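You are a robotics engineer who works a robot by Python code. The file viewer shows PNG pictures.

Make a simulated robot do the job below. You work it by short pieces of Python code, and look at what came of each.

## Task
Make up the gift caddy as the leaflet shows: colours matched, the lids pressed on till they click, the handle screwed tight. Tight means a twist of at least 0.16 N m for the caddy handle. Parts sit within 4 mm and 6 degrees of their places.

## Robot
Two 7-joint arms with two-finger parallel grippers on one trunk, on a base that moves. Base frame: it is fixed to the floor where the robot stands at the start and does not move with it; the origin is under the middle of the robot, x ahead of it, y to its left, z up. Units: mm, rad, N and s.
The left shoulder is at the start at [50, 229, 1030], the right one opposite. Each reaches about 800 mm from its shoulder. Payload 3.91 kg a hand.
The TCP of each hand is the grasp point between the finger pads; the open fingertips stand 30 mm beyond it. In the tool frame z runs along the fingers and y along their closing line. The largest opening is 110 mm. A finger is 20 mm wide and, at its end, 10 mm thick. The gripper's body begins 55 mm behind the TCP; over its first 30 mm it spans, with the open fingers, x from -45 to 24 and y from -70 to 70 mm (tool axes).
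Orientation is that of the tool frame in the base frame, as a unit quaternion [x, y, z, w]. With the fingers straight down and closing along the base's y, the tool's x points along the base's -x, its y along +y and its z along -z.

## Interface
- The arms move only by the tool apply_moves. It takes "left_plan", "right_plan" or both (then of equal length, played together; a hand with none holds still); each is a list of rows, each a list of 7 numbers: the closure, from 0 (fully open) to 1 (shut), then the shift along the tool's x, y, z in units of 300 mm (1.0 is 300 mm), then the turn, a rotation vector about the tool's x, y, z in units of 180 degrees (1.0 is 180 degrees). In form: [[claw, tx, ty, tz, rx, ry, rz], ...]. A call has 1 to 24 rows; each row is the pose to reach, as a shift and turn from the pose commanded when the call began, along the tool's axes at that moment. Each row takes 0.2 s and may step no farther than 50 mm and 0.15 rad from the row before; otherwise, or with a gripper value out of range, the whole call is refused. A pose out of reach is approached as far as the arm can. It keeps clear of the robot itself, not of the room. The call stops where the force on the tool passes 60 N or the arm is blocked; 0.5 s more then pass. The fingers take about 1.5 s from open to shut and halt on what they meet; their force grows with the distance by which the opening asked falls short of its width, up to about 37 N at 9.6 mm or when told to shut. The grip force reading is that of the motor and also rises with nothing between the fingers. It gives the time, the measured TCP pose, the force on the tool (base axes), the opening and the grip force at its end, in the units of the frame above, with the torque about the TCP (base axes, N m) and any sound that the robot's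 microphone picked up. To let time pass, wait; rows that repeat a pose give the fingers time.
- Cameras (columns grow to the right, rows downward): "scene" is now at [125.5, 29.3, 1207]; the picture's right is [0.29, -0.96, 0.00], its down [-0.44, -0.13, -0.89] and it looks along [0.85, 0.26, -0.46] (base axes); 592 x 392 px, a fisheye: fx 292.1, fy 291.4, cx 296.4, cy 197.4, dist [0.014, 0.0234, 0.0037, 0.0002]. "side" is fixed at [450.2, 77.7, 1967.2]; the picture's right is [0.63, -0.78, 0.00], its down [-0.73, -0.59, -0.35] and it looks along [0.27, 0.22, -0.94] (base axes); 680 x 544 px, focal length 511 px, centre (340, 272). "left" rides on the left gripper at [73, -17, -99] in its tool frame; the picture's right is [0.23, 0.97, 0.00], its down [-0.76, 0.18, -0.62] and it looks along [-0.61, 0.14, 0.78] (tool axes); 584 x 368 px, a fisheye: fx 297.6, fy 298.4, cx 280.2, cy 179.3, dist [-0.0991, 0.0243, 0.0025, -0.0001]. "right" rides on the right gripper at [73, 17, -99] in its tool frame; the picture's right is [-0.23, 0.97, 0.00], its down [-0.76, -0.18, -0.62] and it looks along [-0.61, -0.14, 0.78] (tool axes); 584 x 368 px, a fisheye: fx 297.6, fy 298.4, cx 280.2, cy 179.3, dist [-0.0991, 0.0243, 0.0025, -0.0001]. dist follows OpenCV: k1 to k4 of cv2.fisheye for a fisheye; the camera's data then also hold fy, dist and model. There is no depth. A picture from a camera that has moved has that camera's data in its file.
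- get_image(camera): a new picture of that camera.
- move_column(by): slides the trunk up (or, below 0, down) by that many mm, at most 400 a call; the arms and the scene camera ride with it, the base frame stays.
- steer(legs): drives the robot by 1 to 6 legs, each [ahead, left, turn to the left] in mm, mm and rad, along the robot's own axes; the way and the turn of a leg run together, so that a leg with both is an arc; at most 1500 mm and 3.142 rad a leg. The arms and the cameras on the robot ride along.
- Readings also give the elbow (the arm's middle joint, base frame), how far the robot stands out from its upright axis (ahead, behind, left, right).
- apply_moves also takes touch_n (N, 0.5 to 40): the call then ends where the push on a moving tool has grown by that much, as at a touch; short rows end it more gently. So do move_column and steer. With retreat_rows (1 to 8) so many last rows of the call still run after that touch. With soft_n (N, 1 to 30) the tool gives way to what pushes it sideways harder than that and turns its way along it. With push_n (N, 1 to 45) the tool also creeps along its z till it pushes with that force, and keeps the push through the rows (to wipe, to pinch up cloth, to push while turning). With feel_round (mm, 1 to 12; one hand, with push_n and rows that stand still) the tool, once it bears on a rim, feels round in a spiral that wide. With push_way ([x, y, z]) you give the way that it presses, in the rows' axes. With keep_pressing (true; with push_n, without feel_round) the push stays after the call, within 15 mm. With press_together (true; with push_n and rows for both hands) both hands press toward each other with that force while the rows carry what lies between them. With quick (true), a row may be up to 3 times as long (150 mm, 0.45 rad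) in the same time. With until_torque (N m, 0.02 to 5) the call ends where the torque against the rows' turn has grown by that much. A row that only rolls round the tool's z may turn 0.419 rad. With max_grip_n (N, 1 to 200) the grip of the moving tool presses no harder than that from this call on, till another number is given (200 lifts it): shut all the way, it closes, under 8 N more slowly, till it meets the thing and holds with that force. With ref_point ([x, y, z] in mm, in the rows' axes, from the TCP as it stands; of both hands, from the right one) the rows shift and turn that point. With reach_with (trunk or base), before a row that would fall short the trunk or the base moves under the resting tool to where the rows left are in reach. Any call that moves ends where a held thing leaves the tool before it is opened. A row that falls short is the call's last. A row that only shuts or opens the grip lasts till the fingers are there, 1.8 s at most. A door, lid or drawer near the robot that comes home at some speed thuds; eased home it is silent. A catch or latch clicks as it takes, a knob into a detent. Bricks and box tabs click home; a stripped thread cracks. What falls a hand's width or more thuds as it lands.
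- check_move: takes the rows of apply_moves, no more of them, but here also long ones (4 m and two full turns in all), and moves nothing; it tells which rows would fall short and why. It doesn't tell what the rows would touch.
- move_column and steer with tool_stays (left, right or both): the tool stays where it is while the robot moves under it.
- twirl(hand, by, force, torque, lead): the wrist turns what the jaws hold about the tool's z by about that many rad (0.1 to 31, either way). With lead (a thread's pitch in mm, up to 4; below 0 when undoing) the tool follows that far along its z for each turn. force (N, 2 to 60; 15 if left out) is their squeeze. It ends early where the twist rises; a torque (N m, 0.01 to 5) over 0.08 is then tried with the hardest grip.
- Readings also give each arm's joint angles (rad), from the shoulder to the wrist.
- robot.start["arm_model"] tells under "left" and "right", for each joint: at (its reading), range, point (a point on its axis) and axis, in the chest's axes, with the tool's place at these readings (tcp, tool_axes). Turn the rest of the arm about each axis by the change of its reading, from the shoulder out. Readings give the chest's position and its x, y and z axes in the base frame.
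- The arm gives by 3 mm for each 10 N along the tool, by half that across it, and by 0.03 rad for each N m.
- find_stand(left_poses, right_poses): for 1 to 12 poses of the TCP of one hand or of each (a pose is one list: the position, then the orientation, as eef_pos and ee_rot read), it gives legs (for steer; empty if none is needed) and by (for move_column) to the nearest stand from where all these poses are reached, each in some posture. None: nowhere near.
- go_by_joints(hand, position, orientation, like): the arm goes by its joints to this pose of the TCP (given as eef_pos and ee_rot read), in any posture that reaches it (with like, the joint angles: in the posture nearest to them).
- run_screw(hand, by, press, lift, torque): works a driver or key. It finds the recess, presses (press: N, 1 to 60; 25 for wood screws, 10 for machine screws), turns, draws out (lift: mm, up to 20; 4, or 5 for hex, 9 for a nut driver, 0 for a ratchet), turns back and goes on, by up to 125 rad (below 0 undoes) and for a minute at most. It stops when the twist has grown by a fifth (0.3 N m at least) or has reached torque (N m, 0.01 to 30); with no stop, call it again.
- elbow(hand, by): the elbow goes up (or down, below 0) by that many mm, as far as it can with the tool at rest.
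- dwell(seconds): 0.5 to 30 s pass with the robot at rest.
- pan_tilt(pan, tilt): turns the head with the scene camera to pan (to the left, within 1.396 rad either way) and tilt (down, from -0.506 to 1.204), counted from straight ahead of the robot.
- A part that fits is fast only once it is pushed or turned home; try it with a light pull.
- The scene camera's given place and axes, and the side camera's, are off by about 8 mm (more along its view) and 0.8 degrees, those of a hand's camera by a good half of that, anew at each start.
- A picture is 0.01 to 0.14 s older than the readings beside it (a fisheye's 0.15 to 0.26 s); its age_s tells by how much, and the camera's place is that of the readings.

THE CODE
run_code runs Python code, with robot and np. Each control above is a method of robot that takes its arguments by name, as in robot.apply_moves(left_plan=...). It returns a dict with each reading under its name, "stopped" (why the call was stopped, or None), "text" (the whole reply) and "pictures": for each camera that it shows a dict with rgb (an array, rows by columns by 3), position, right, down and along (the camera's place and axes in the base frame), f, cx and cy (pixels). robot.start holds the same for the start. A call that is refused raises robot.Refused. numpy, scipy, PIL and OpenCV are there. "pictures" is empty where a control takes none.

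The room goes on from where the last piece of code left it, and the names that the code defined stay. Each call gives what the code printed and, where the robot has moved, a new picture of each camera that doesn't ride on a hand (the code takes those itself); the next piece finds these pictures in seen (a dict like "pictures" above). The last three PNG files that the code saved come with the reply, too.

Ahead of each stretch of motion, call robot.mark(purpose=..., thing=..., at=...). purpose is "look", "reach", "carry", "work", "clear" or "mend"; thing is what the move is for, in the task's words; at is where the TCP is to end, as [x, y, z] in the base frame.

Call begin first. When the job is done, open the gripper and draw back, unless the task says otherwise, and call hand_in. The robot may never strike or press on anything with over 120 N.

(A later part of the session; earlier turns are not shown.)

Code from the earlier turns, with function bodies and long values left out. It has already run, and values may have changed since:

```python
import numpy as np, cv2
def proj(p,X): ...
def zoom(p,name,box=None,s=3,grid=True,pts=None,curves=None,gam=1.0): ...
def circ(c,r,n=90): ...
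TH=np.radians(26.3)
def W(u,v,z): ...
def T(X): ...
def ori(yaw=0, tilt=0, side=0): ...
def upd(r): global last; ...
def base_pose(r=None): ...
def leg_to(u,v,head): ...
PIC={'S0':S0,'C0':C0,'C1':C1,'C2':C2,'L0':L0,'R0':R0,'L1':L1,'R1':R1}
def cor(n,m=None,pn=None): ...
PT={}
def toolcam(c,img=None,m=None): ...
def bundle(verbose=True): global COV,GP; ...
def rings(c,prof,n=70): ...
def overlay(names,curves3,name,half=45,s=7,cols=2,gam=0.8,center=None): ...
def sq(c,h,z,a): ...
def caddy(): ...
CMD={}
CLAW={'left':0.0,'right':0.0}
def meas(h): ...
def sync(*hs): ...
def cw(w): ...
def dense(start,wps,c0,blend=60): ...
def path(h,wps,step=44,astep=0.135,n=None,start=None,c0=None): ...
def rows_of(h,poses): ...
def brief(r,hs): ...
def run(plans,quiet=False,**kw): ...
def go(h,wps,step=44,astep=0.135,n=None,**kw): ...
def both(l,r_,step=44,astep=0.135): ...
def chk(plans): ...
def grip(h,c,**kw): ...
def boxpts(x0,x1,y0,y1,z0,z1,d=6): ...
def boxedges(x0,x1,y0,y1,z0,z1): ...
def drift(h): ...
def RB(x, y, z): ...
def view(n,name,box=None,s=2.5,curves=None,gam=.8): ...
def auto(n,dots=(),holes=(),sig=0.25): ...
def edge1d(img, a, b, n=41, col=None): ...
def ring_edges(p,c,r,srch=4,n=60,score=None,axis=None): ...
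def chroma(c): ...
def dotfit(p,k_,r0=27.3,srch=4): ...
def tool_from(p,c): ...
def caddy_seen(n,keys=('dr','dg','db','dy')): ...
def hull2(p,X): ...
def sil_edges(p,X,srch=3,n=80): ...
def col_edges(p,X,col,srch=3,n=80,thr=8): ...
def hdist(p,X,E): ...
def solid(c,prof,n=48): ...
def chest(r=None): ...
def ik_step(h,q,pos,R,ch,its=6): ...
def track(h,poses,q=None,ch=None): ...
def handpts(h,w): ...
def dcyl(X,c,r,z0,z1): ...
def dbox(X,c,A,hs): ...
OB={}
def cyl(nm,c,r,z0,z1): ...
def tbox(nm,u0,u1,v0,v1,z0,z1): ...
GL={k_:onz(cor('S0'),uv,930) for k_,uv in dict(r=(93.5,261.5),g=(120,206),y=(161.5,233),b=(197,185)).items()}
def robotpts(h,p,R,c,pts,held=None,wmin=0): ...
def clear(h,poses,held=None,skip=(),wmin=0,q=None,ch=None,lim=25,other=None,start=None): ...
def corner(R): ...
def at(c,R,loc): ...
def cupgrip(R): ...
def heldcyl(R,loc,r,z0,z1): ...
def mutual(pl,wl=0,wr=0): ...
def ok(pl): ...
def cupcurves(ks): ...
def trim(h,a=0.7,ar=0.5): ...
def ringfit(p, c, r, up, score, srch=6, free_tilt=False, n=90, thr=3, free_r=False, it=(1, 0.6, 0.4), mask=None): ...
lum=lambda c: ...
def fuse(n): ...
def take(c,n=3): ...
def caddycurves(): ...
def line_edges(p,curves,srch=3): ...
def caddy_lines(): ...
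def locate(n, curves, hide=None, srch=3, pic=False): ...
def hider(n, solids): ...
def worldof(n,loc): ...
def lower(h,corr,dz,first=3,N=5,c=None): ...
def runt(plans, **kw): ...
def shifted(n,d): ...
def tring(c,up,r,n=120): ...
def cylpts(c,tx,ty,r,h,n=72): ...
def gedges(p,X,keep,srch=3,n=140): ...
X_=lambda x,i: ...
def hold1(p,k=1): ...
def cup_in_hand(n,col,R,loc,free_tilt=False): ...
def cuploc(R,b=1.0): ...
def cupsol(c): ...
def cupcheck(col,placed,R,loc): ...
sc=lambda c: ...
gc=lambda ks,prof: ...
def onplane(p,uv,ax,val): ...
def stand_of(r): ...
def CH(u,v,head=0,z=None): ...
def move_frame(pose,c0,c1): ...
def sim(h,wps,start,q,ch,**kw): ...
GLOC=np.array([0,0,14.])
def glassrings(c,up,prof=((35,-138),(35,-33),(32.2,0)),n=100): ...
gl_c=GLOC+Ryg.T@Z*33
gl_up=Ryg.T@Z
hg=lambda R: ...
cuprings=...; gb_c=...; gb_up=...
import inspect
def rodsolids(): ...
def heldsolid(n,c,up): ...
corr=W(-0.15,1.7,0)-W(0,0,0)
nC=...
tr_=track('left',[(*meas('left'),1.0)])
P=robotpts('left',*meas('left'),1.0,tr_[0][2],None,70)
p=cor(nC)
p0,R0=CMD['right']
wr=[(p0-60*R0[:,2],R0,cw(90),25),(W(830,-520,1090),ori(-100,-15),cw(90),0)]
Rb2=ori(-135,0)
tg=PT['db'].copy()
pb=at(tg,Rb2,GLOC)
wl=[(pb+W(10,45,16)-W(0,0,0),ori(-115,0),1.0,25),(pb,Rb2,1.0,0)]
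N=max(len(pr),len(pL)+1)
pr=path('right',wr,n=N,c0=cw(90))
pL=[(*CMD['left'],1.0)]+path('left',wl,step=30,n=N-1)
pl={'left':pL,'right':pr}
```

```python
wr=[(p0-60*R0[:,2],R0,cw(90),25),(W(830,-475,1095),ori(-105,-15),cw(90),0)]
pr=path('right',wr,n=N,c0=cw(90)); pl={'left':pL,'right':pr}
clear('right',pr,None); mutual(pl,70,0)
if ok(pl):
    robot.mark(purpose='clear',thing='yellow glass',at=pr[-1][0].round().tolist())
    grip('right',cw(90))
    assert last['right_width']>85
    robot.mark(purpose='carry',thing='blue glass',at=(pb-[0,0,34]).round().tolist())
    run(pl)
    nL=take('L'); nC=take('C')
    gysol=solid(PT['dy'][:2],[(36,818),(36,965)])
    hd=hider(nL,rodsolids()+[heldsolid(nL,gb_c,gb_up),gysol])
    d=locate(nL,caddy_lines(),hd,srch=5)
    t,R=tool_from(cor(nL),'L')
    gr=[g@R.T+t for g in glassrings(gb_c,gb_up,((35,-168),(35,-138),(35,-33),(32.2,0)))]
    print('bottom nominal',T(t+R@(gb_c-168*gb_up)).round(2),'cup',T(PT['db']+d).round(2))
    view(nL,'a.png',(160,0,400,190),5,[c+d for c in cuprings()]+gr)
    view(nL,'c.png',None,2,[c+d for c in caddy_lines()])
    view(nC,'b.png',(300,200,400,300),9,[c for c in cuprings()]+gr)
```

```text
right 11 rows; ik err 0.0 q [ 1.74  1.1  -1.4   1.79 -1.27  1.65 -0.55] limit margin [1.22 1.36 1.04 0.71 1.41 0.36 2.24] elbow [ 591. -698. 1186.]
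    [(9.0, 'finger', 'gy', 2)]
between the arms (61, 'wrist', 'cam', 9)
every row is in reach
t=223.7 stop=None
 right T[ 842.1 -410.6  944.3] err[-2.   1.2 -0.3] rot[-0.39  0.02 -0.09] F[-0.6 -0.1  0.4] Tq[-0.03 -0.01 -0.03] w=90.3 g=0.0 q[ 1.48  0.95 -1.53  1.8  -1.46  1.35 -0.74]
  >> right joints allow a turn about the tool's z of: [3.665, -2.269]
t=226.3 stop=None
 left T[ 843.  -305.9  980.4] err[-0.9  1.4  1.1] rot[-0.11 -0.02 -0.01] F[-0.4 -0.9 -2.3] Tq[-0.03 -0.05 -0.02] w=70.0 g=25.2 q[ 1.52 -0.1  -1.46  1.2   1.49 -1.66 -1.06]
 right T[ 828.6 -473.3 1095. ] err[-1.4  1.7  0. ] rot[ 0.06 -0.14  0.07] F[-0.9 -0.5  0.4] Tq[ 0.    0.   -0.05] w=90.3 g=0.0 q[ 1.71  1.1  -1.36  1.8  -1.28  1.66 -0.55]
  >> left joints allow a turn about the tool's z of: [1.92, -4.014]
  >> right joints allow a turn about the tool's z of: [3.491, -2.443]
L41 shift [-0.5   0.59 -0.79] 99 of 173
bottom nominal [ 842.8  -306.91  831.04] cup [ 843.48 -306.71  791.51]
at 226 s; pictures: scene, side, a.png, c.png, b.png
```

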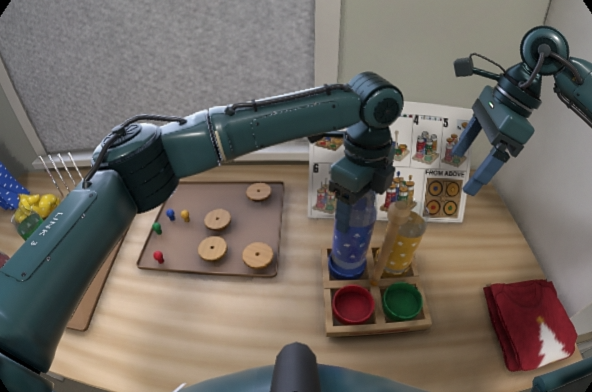

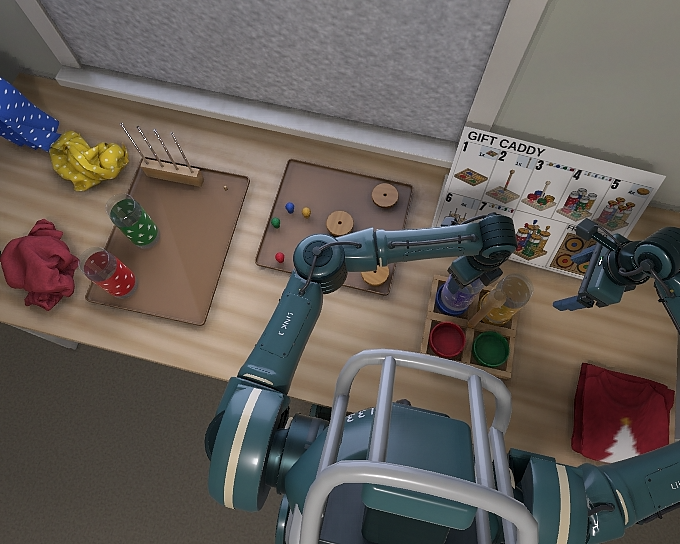

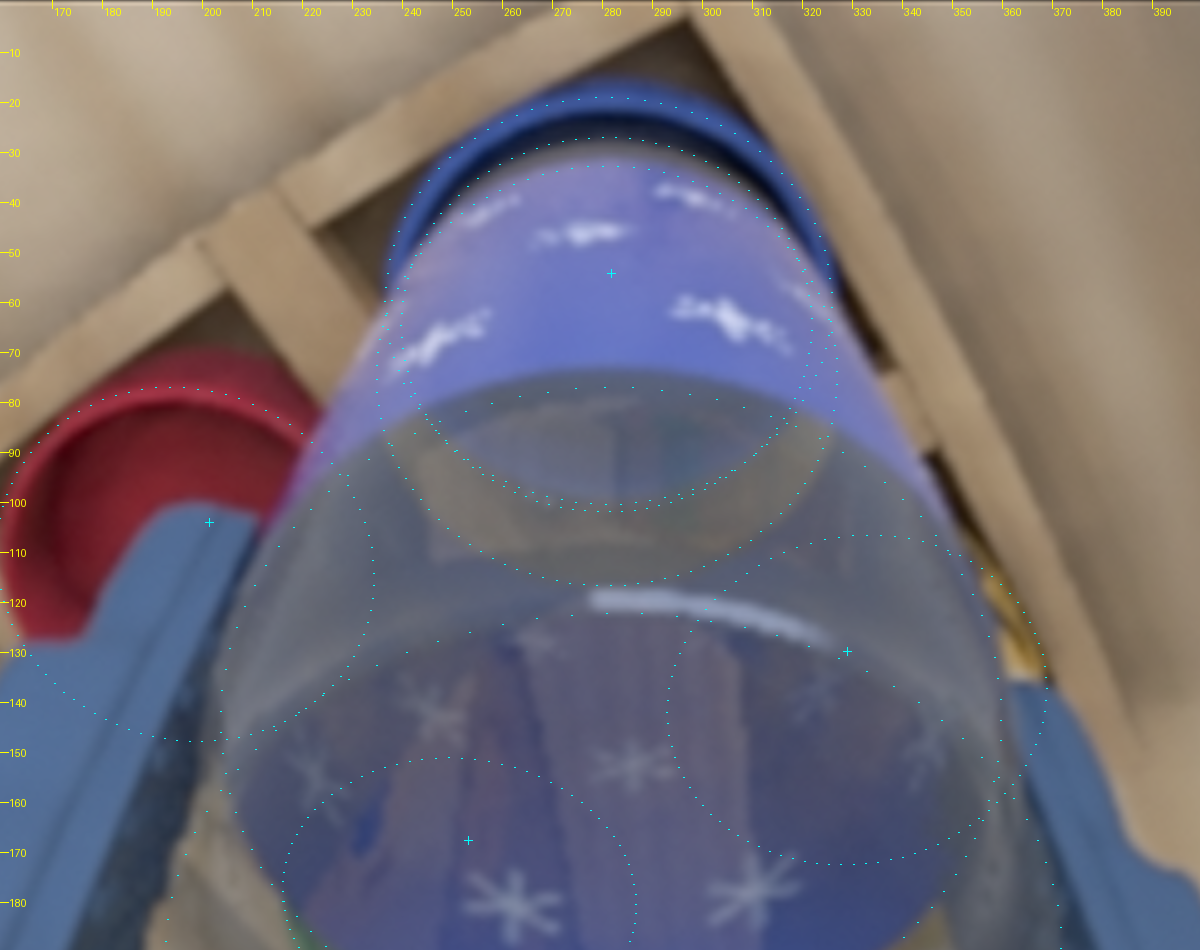

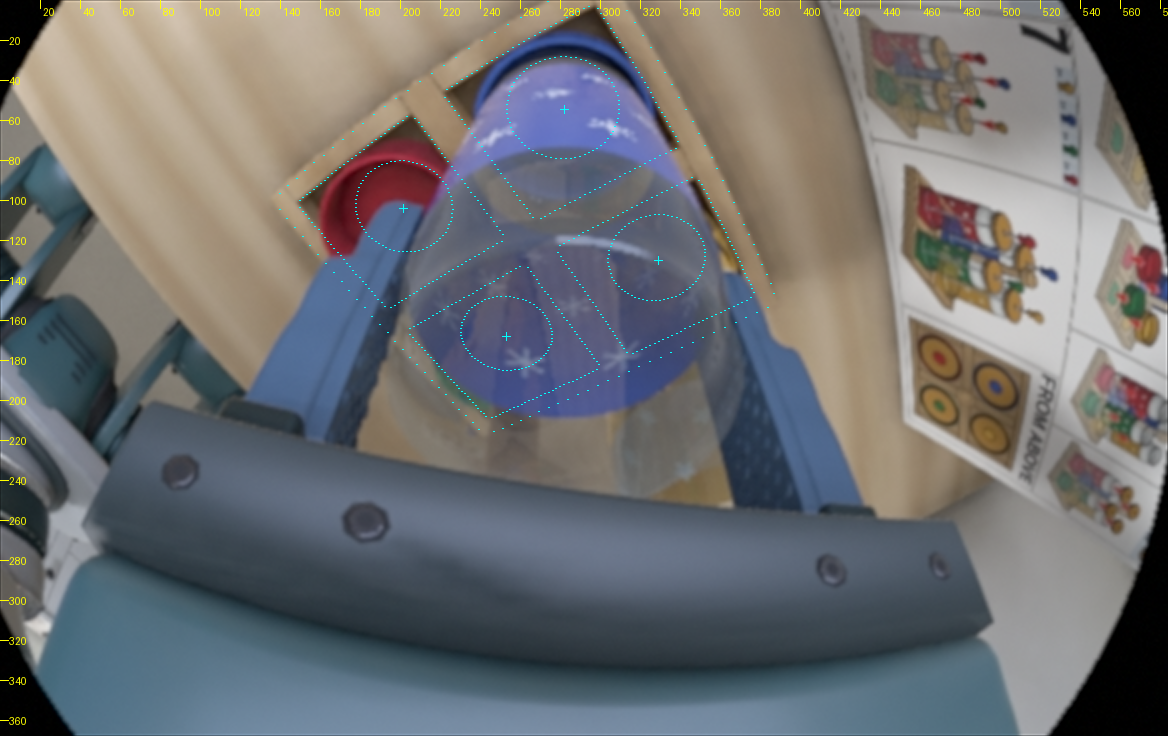

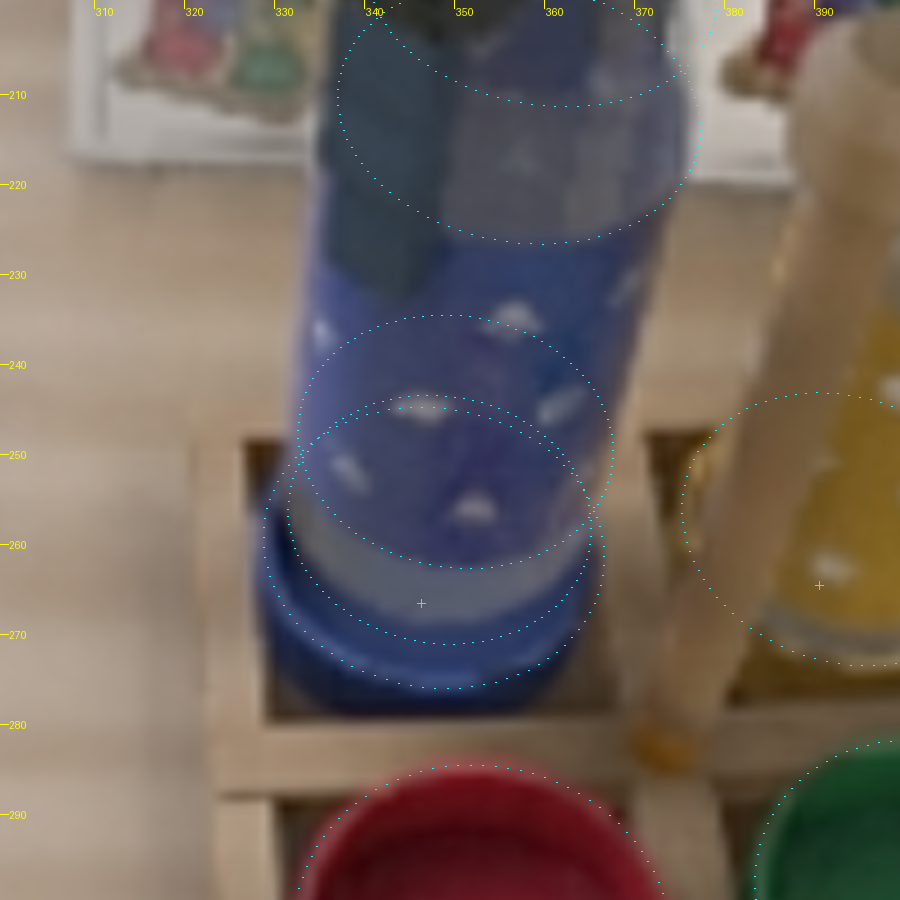

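```python
corr=W(0.3,0,0)-W(0,0,0)
pl={'left':lower('left',corr,39,first=3,N=7)}
if ok(pl):
    robot.mark(purpose='carry',thing='blue glass',at=(pl['left'][-1][0]+[0,0,4]).round().tolist())
    r=runt(pl,touch_n=4)
    nL=take('L'); nC=take('C')
    hd=hider(nL,rodsolids()+[heldsolid(nL,gb_c,gb_up),gysol])
    d=locate(nL,caddy_lines(),hd,srch=5)
    t,R=tool_from(cor(nL),'L')
    gr=[g@R.T+t for g in glassrings(gb_c,gb_up,((35,-168),(35,-138),(35,-33),(32.2,0)))]
    print('bottom nominal',T(t+R@(gb_c-168*gb_up)).round(2),'cup',T(PT['db']+d).round(2))
    view(nL,'a.png',(160,0,400,190),5,[c+d for c in cuprings()]+gr)
    view(nC,'b.png',(300,170,440,300),7,[c for c in cuprings()]+gr)
```

```text
every row is in reach
t=228.6 stop=stopped in row 7 (left hand): the force on the tool changed by as much as was asked; the commanded pose now lies on the row's line, as far along as the tool got
 left T[ 842.3 -307.4  946.7] err[-2.  -0.1  6.4] rot[-0.09 -0.13 -0.01] F[-0.7 -0.8 -2. ] Tq[ 0.   -0.02 -0.02] w=70.0 g=25.5 q[ 1.47 -0.1  -1.49  1.19  1.44 -1.61 -1.07]
  >> left joints allow a turn about the tool's z of: [1.92, -4.189]
  >> stopped in row 7 (left hand): the force on the tool changed by as much as was asked; the commanded pose now lies on the row's line, as far along as the tool got
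L42 shift [-1.    0.09 -0.92] 103 of 143
bottom nominal [ 843.17 -307.52  798.13] cup [ 842.99 -307.21  791.39]
at 229 s; pictures: scene, side, a.png, b.png
```

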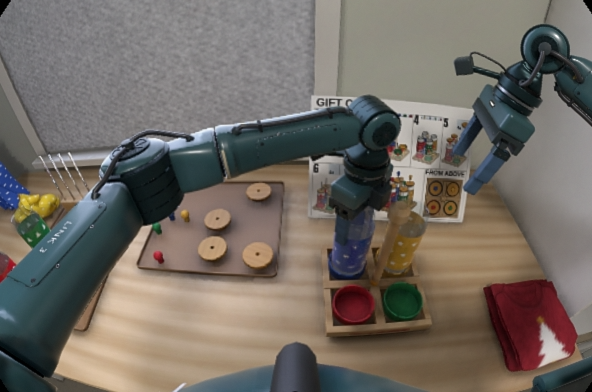

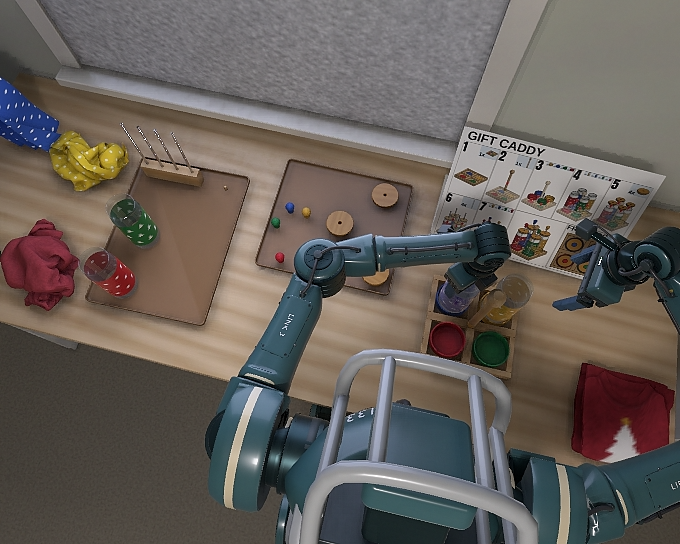

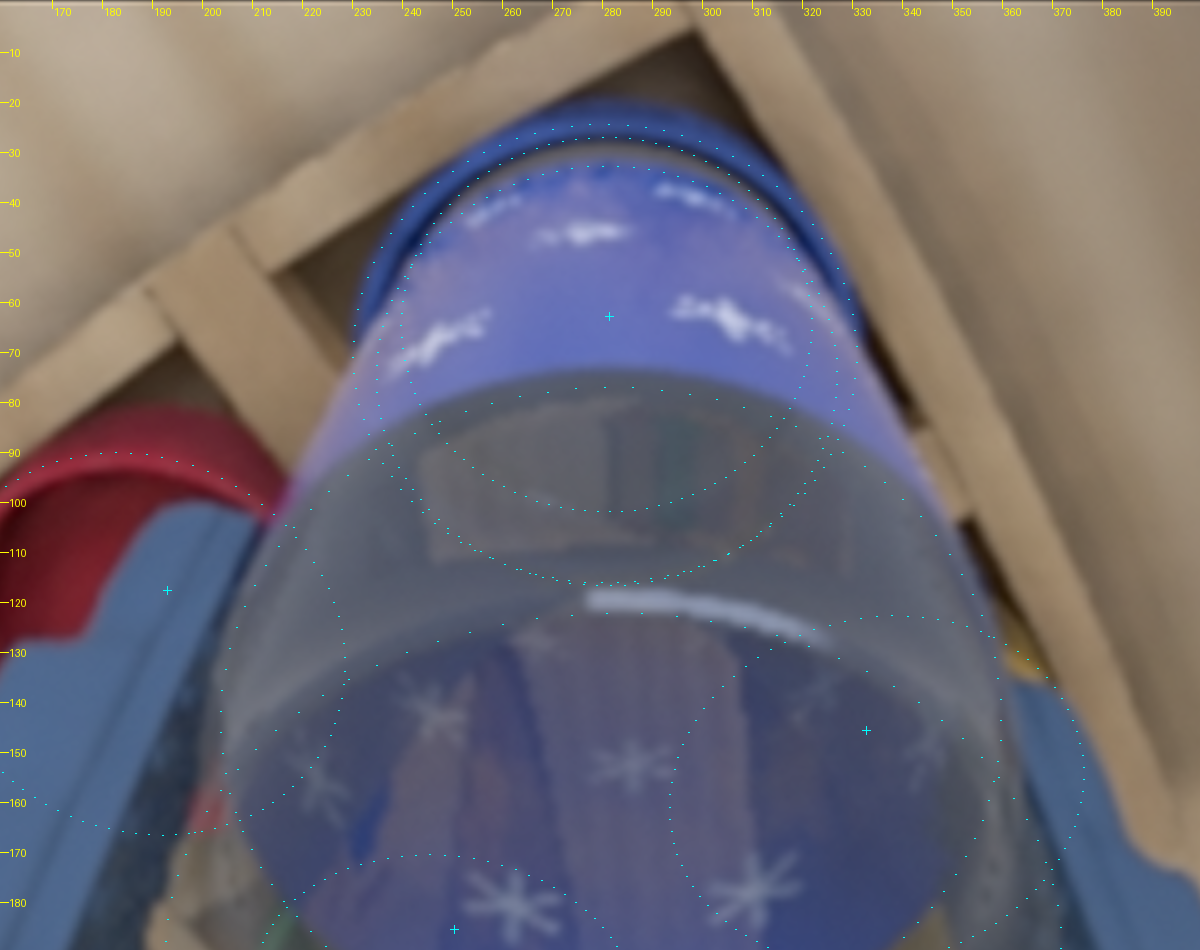

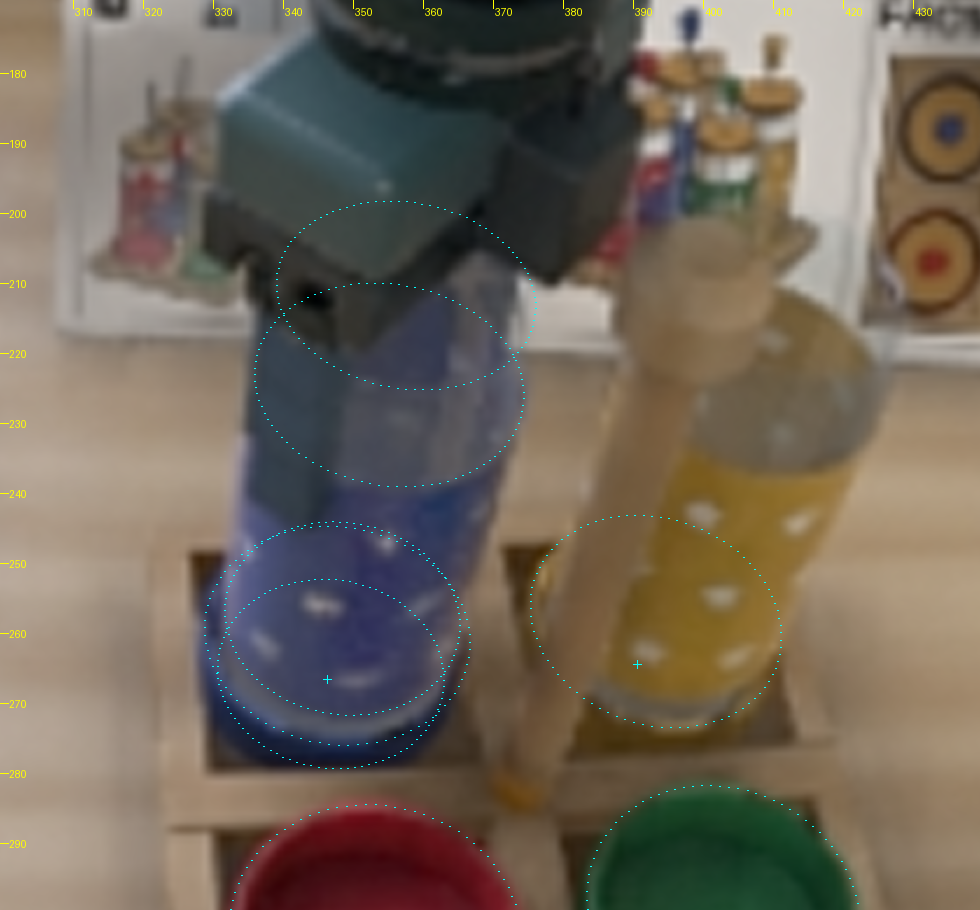

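```python
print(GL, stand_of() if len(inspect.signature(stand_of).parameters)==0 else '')
print(T(CMD['left'][0]),T(meas('left')[0]))
```

```text
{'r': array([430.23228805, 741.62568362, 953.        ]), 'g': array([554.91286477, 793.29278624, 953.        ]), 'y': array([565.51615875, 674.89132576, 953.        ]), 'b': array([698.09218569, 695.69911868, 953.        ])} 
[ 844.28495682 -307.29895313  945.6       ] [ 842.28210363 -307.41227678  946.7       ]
at 229 s; pictures: none, as the robot has not moved
```

```python
cyl('gb',PT['db'][:2],35.5,795,964)
vc=285; DV=W(0,vc+203.9,0)-W(0,0,0)
Rgp=ori(-130,-15); Rrp=ori(-45,0)
gp=at(np.r_[GL['g'][:2],920],Rgp,GLOC); rp=at(np.r_[GL['r'][:2],920],Rrp,GLOC)
gpre=gp-80*Rgp[:,2]; rside=rp+W(10,150,85)-W(0,0,0)
pL0,RL0=CMD['left']
wl=[(pL0+[0,0,72],RL0,cw(90),30),(rside-DV,Rrp,cw(90),0)]
wr=[(W(832,-300,1100),ori(-115,-15),cw(90),60),(gpre-DV,Rgp,cw(90),0)]
pL=path('left',wl,c0=cw(90)); pr=path('right',wr); print(len(pL),len(pr))
N=max(len(pL),len(pr)+3)
pL=path('left',wl,c0=cw(90),n=N); pr=[(*CMD['right'],CLAW['right'])]*3+path('right',wr,n=N-3)
pl={'left':pL,'right':pr}
ql=clear('left',pL); qr=clear('right',pr); mutual(pl)
ch=CH(384.3,vc)
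qr2,s=sim('right',[(gp,Rgp,cw(90),0)],(gpre,Rgp),qr,ch)
ql2,s=sim('left',[(rp+[0,0,70],Rrp,cw(90),30),(rp,Rrp,cw(90),0)],(rside,Rrp),ql,ch)
for yaw in(-105,-120,-135):
    R=ori(yaw,-15); tg=np.r_[PT['dg'][:2],930.3]
    print('green',yaw); sim('right',[(at(tg,R,GLOC),R,cw(90),0)],(at(tg+[0,0,33],R,GLOC),R),qr2,chest(),c0=cw(90))
R=ori(-45,0); tg=np.r_[PT['dr'][:2],930.3]
print('red'); sim('left',[(at(tg,R,GLOC),R,cw(90),0)],(at(tg+[0,0,33],R,GLOC),R),ql2,chest(),c0=cw(90))
ok(pl)
```

```text
15 12
left 15 rows; ik err 0.0 q [ 1.45  1.42 -1.25  2.2   1.68 -1.75  0.  ] limit margin [1.4  0.29 1.08 0.31 1.19 0.23 1.93] elbow [ 502.  330. 1155.]
    [(6.7, 'finger', 'gb', 1), (8.5, 'body', 'knob', 0), (18.7, 'body', 'rod', 0)]
right 15 rows; ik err 0.0 q [ 1.68 -0.12 -1.58  1.31 -1.6   1.35  0.57] limit margin [1.21 0.28 0.98 0.66 1.27 0.35 2.43] elbow [ 739. -374. 1191.]
    []
between the arms (62, 'wrist', 'cam', 1)
right 4 rows; ik err 0.0 q [ 1.55 -0.2  -1.68  1.16 -1.68  1.24  0.52] limit margin [1.3  0.2  0.89 1.13 1.18 0.67 2.44] elbow [ 734.  137. 1148.]
    [(9.5, 'finger', 'glg', 1)]
left 7 rows; ik err 0.0 q [ 1.32  0.97 -1.42  2.3   1.43 -1.62  0.53] limit margin [1.51 1.17 1.15 0.2  1.19 0.26 2.46] elbow [ 619.  759. 1111.]
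    [(8.1, 'finger', 'glr', 4)]
green -105
right 3 rows; ik err 171.1 q [ 1.89  0.49 -2.44  1.16 -0.58  1.27 -1.11] limit margin [1.01 0.89 0.13 1.13 2.01 0.55 1.89] elbow [ 706. -566. 1230.]
    [(4.6, 'finger', 'gy', 2), (19.4, 'cam', 'knob', 2)]
green -120
right 3 rows; ik err 180.2 q [ 1.87  0.51 -2.35  1.16 -0.68  1.26 -0.8 ] limit margin [1.04 0.91 0.21 1.13 2.12 0.64 2.21] elbow [ 705. -570. 1224.]
    [(11.9, 'finger', 'gy', 2), (21.2, 'cam', 'knob', 2)]
green -135
right 3 rows; ik err 187.6 q [ 1.88  0.48 -2.37  1.16 -0.72  1.24 -0.49] limit margin [1.   0.88 0.2  1.13 2.15 0.69 2.51] elbow [ 708. -561. 1229.]
    [(21.7, 'cam', 'knob', 2), (23.1, 'finger', 'gy', 0)]
red
left 3 rows; ik err 0.0 q [ 1.4  -0.05 -1.48  1.59  1.4  -1.67  0.84] limit margin [1.52 0.35 1.09 0.92 1.42 0.29 2.16] elbow [ 740.   -8. 1107.]
    [(6.8, 'body', 'knob', 0), (15.5, 'body', 'rod', 2)]
every row is in reach
at 229 s; pictures: scene, side
```

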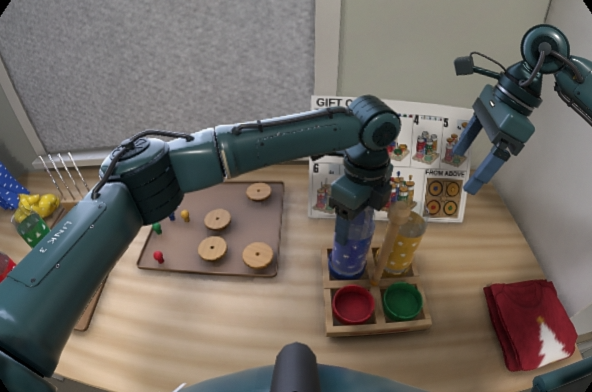

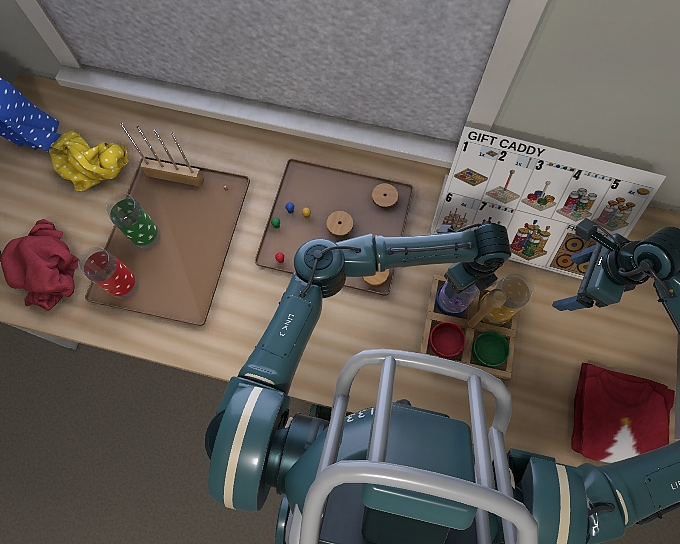

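```python
if ok(pl):
    robot.mark(purpose='clear',thing='blue glass',at=(pL0+[0,0,72]).round().tolist())
    grip('left',cw(90)); assert last['left_width']>85
    robot.mark(purpose='reach',thing='green glass and red glass',at=gp.round().tolist())
    r=run(pl)
    assert not r['stopped']
    nC0=take('C')
    r=upd(robot.steer(legs=[leg_to(384.3,vc,TH)])); sync(); brief(r,['left','right'])
    print(T(np.r_[base_pose()[0],0]),np.degrees(base_pose()[1]-TH),last['chest position'])
    nR=take('R'); nL=take('L'); nC=take('C')
    def glm(k): return glassrings(GL[k],np.array([0,0,1.]),((35,-168),(35,-138),(35,-33),(32.2,0)))
    view(nR,'a.png',None,2,glm('g')+glm('r')); view(nL,'b.png',None,2,glm('g')+glm('r'))
    view(nC0,'c.png',(300,170,450,340),5,cuprings())
```

```text
every row is in reach
t=229.2 stop=None
 left T[ 842.4 -307.4  946.8] err[-1.9 -0.1  1.2] rot[-0.09 -0.13 -0.01] F[ 0.2  0.4 -0.7] Tq[-0.02  0.01 -0.03] w=89.9 g=0.0 q[ 1.47 -0.1  -1.49  1.19  1.44 -1.61 -1.07]
  >> left joints allow a turn about the tool's z of: [1.92, -4.189]
t=232.6 stop=None
 left T[ 724.8  136.6 1020.3] err[0.5 1.3 1.3] rot[-0.28  0.2   0.17] F[-0.1 -0.6 -0.3] Tq[-0.04 -0.   -0.02] w=89.9 g=0.0 q[ 1.4   1.42 -1.2   2.2   1.67 -1.74 -0.  ]
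 right T[ 831.5  -40.1 1007.6] err[-1.8  2.2 -3.2] rot[-0.23  0.15  0.02] F[0.9 0.2 0.5] Tq[ 0.02 -0.01 -0.02] w=90.3 g=0.0 q[ 1.66 -0.13 -1.57  1.29 -1.62  1.37  0.57]
  >> left joints allow a turn about the tool's z of: [2.967, -2.967]
  >> right joints allow a turn about the tool's z of: [2.443, -3.491]
t=237.2 stop=None
 left T[ 719.3  628.2 1020.1] err[0. 0. 0.] rot[0. 0. 0.] F[-0.8  1.1  0.2] Tq[0.03 0.02 0.01] w=89.9 g=0.0 q[ 1.4   1.42 -1.2   2.2   1.67 -1.75 -0.  ]
 right T[ 828.1  451.6 1008.8] err[0. 0. 0.] rot[0. 0. 0.] F[ 0.3  0.3 -0.3] Tq[-0.01  0.   -0.06] w=90.3 g=0.1 q[ 1.66 -0.13 -1.57  1.29 -1.62  1.37  0.56]
[381.26723661 287.08908772   0.        ] 0.3034875171393881 [214.6, 426.3, 1159.5]
at 237 s; pictures: scene, side, a.png, b.png, c.png
```

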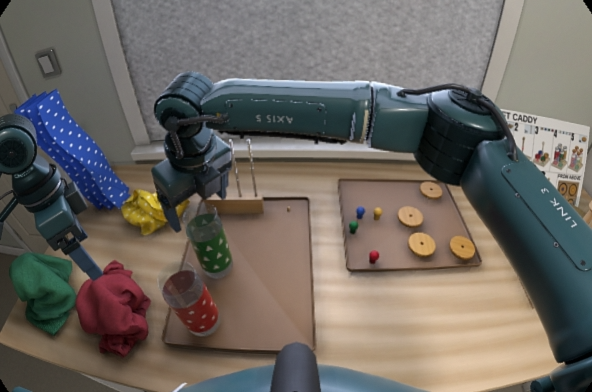

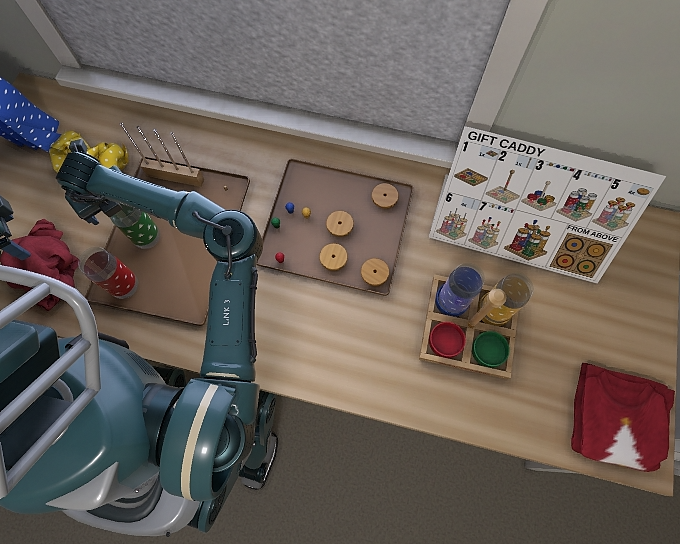

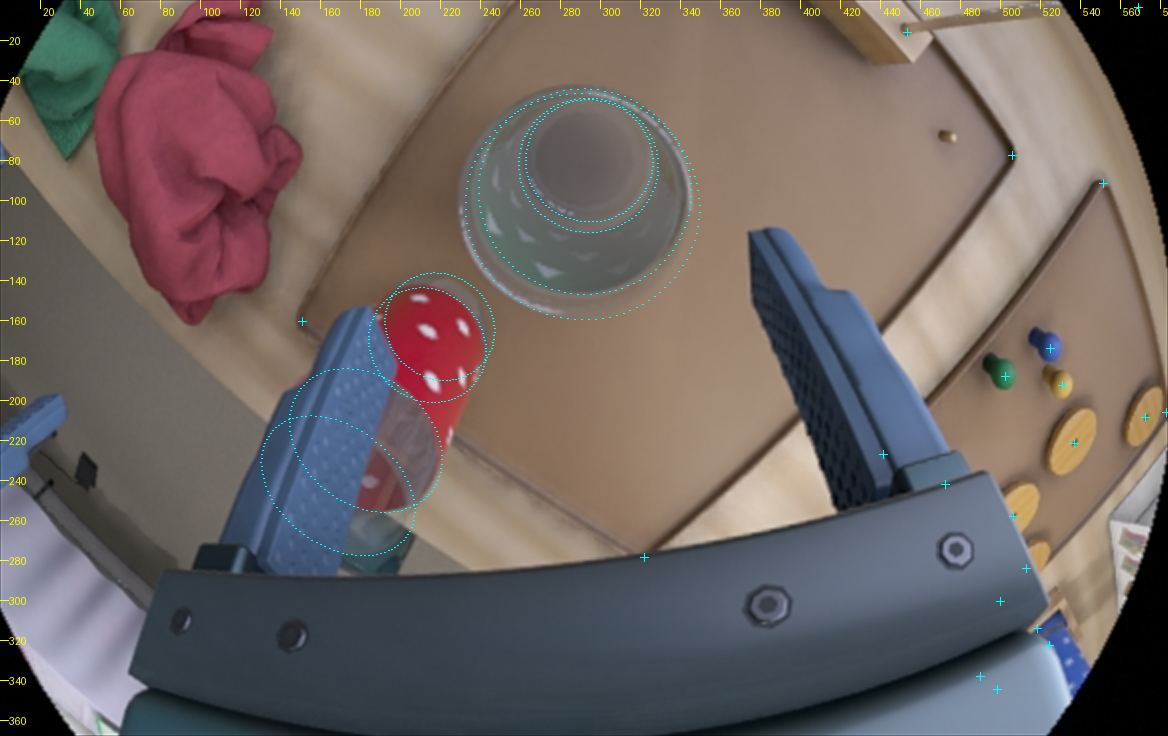

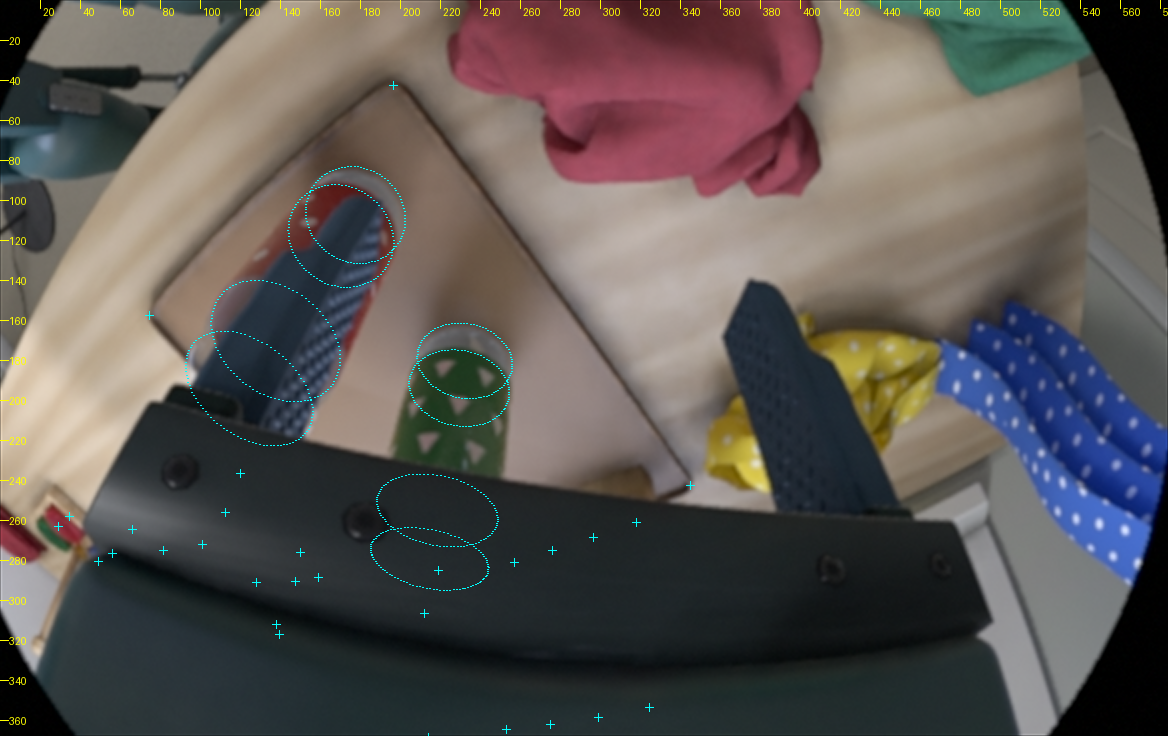

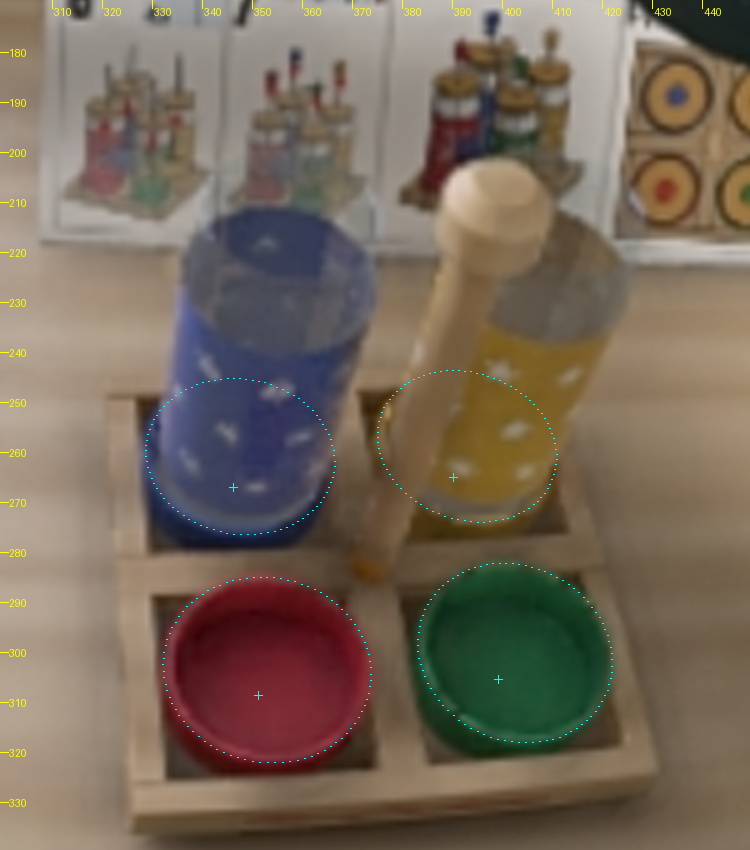

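```python
d=locate(nR,[circ(GL['g'],32.2)],None,srch=5)
p=cor(nR)
zoom(p,'a.png',(220,30,360,170),7,curves=[proj(p,circ(GL['g']+d,32.2,40))],gam=1.0)
print(T(GL['g']+d))
zoom(cor(nC),'b.png',(150,190,260,345),6,curves=[proj(cor(nC),c) for c in glm('g')+glm('r')])
```

```text
R30 shift [-0.4   2.35  0.24] 52 of 54
[848.55576585 467.65941788 953.23622131]
at 237 s; pictures: a.png, b.png
```

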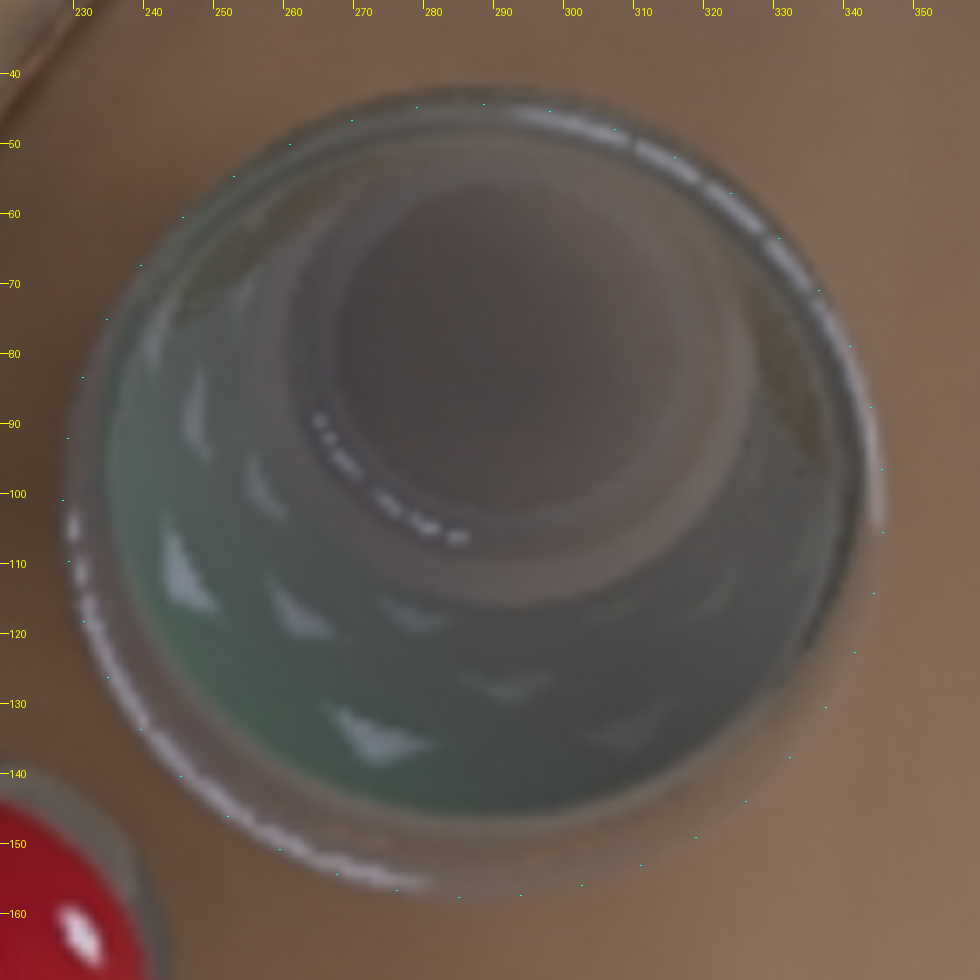

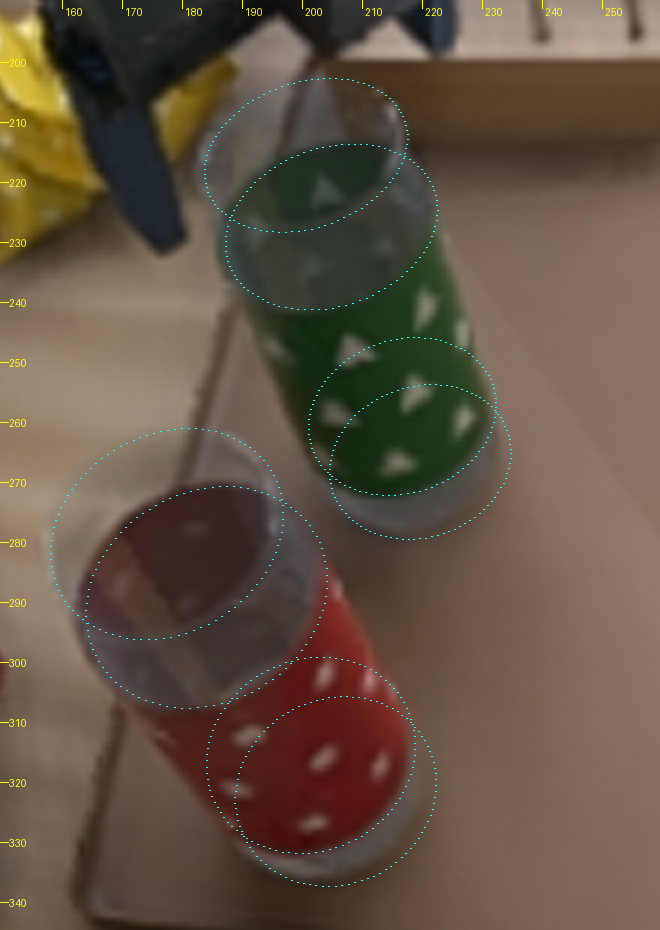

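```python
GG=GL['g']+np.r_[d[:2],0]
gp=at(np.r_[GG[:2],920],Rgp,GLOC)
cyl('glg',GG[:2],35.5,785,954)
pl={'right':path('right',[(gp-55*Rgp[:,2],Rgp,cw(90),10),(gp,Rgp,cw(88),0)],step=30)}
clear('right',pl['right']); mutual(pl)
if ok(pl):
    robot.mark(purpose='reach',thing='green glass',at=gp.round().tolist())
    r=run(pl); assert not r['stopped']
    nR=take('R')
    t,R=tool_from(cor(nR),'R')
    tc=toolcam('R',PIC[nR])
    zoom(tc,'a.png',(150,20,400,290),3.6,curves=[proj(tc,c) for c in glassrings(gl_c,gl_up,((35,-168),(35,-138),(35,-33),(32.2,0)))])
```

```text
right 4 rows; ik err 0.0 q [ 1.53 -0.19 -1.66  1.16 -1.7   1.25  0.51] limit margin [1.32 0.21 0.91 1.12 1.16 0.65 2.44] elbow [ 732.  139. 1145.]
    [(8.4, 'finger', 'glg', 1)]
between the arms (104, 'body', 'finger', 0)
every row is in reach
t=238.4 stop=None
 right T[846.6 466.6 932.9] err[ 0.3  1.7 -0.6] rot[-0.24  0.26 -0.06] F[ 0.  -0.8  0.2] Tq[-0.04  0.04 -0.01] w=88.4 g=0.0 q[ 1.53 -0.2  -1.66  1.14 -1.7   1.25  0.5 ]
  >> right joints allow a turn about the tool's z of: [2.443, -3.491]
at 238 s; pictures: scene, side, a.png
```

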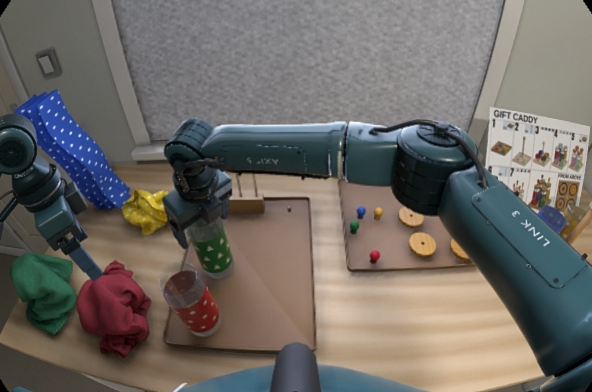

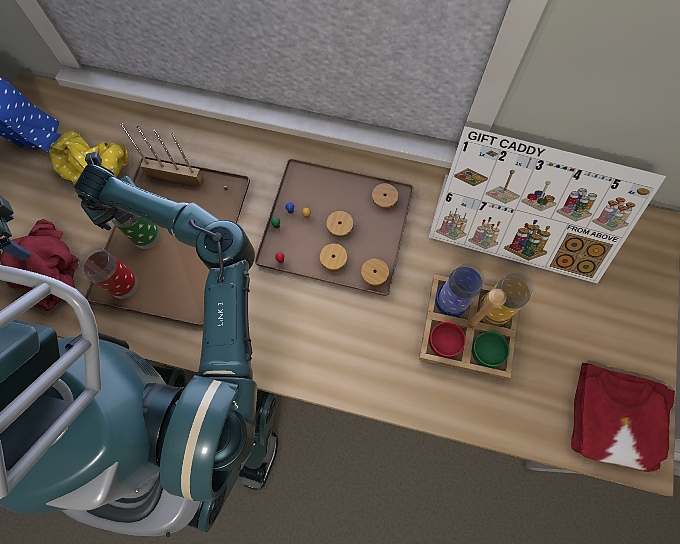

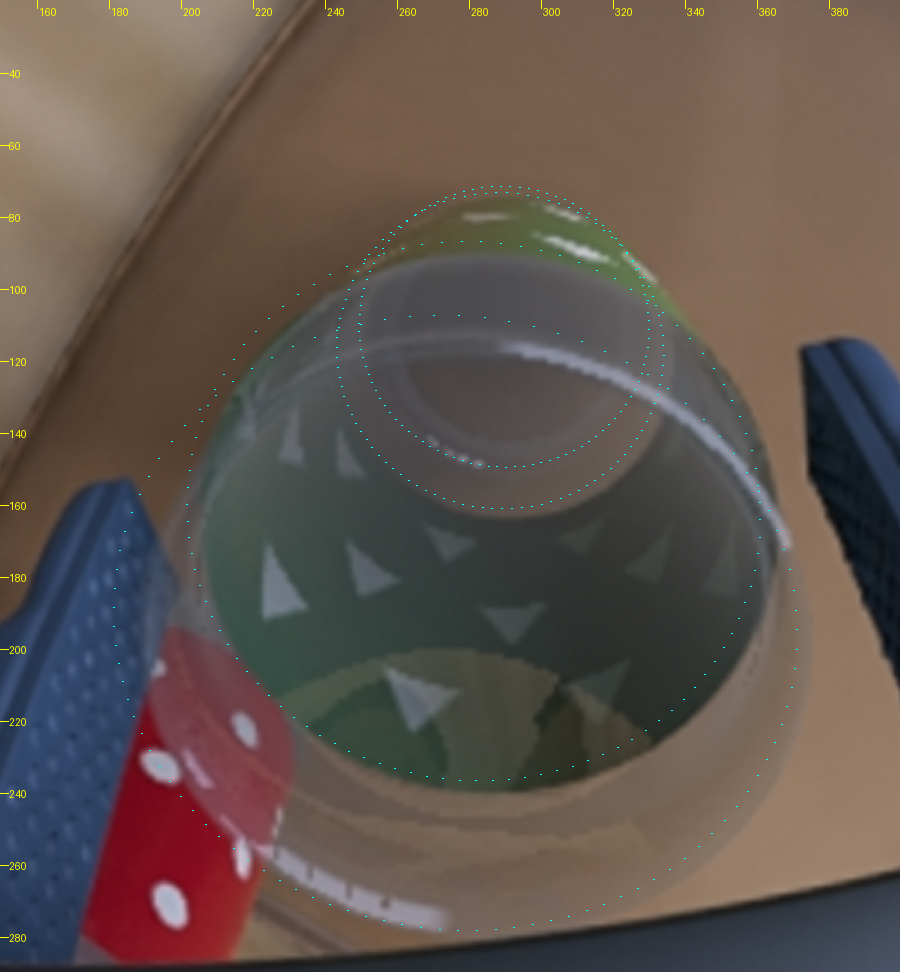

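```python
p0,R0=CMD['right']; p1=p0+R0@np.array([-1.2,1.4,0])
r=run({'right':[(p1,R0,cw(80)),(p1,R0,1.0)]},max_grip_n=28)
assert 66<last['right_width']<73
GR=GL['r']+np.r_[d[:2],0]; cyl('glr',GR[:2],35.5,785,954); OB.pop('glg',None)
rp=at(np.r_[GR[:2],920],Rrp,GLOC)
# carry poses: what they will be at stand B, moved to this stand
uB,vB=380,-203.9
c_now=T(np.r_[base_pose()[0],0]); DV=W(c_now[0]-uB,c_now[1]-vB,0)-W(0,0,0)
Rg2=ori(-130,-15)
gcar=at(W(715,-470,850+135),Rg2,GLOC)
wr=[(p1+[0,0,45],R0,1.0,25),(gcar+DV,Rg2,1.0,0)]
wl=[(rp+[0,0,72],Rrp,cw(90),0)]
pr=path('right',wr); pL=path('left',wl); print(len(pr),len(pL))
pL=[(*CMD['left'],CLAW['left'])]*(len(pr)-6)+path('left',wl,n=6)
pl={'left':pL,'right':pr}
clear('right',pr,hg(R0),wmin=70); clear('left',pL); mutual(pl,0,70); ok(pl)
print(T(gcar+DV))
```

```text
t=239.5 stop=None
 right T[846.9 465.  932.7] err[ 0.3  1.9 -0.5] rot[-0.2   0.02  0.08] F[ 0.6 -0.3 -0.4] Tq[-0.02  0.01  0.  ] w=71.2 g=25.2 q[ 1.53 -0.19 -1.66  1.15 -1.7   1.25  0.51]
  >> right joints allow a turn about the tool's z of: [2.443, -3.491]
13 5
right 13 rows; ik err 0.0 q [ 1.68  1.46 -1.59  2.38 -1.51  1.36  0.06] limit margin [1.29 0.21 0.92 0.13 1.17 0.65 2.34] elbow [ 487. -248. 1165.]
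    [(10.5, 'held', 'table', 0)]
left 13 rows; ik err 0.1 q [ 1.42  0.95 -1.26  2.29  1.63 -1.77  0.54] limit margin [1.55 1.15 1.3  0.22 1.19 0.24 2.46] elbow [ 624.  757. 1136.]
    [(23.1, 'finger', 'glr', 11)]
between the arms (107, 'body', 'body', 0)
every row is in reach
[713.89587884  17.67649379 998.52296157]
at 240 s; pictures: scene, side
```

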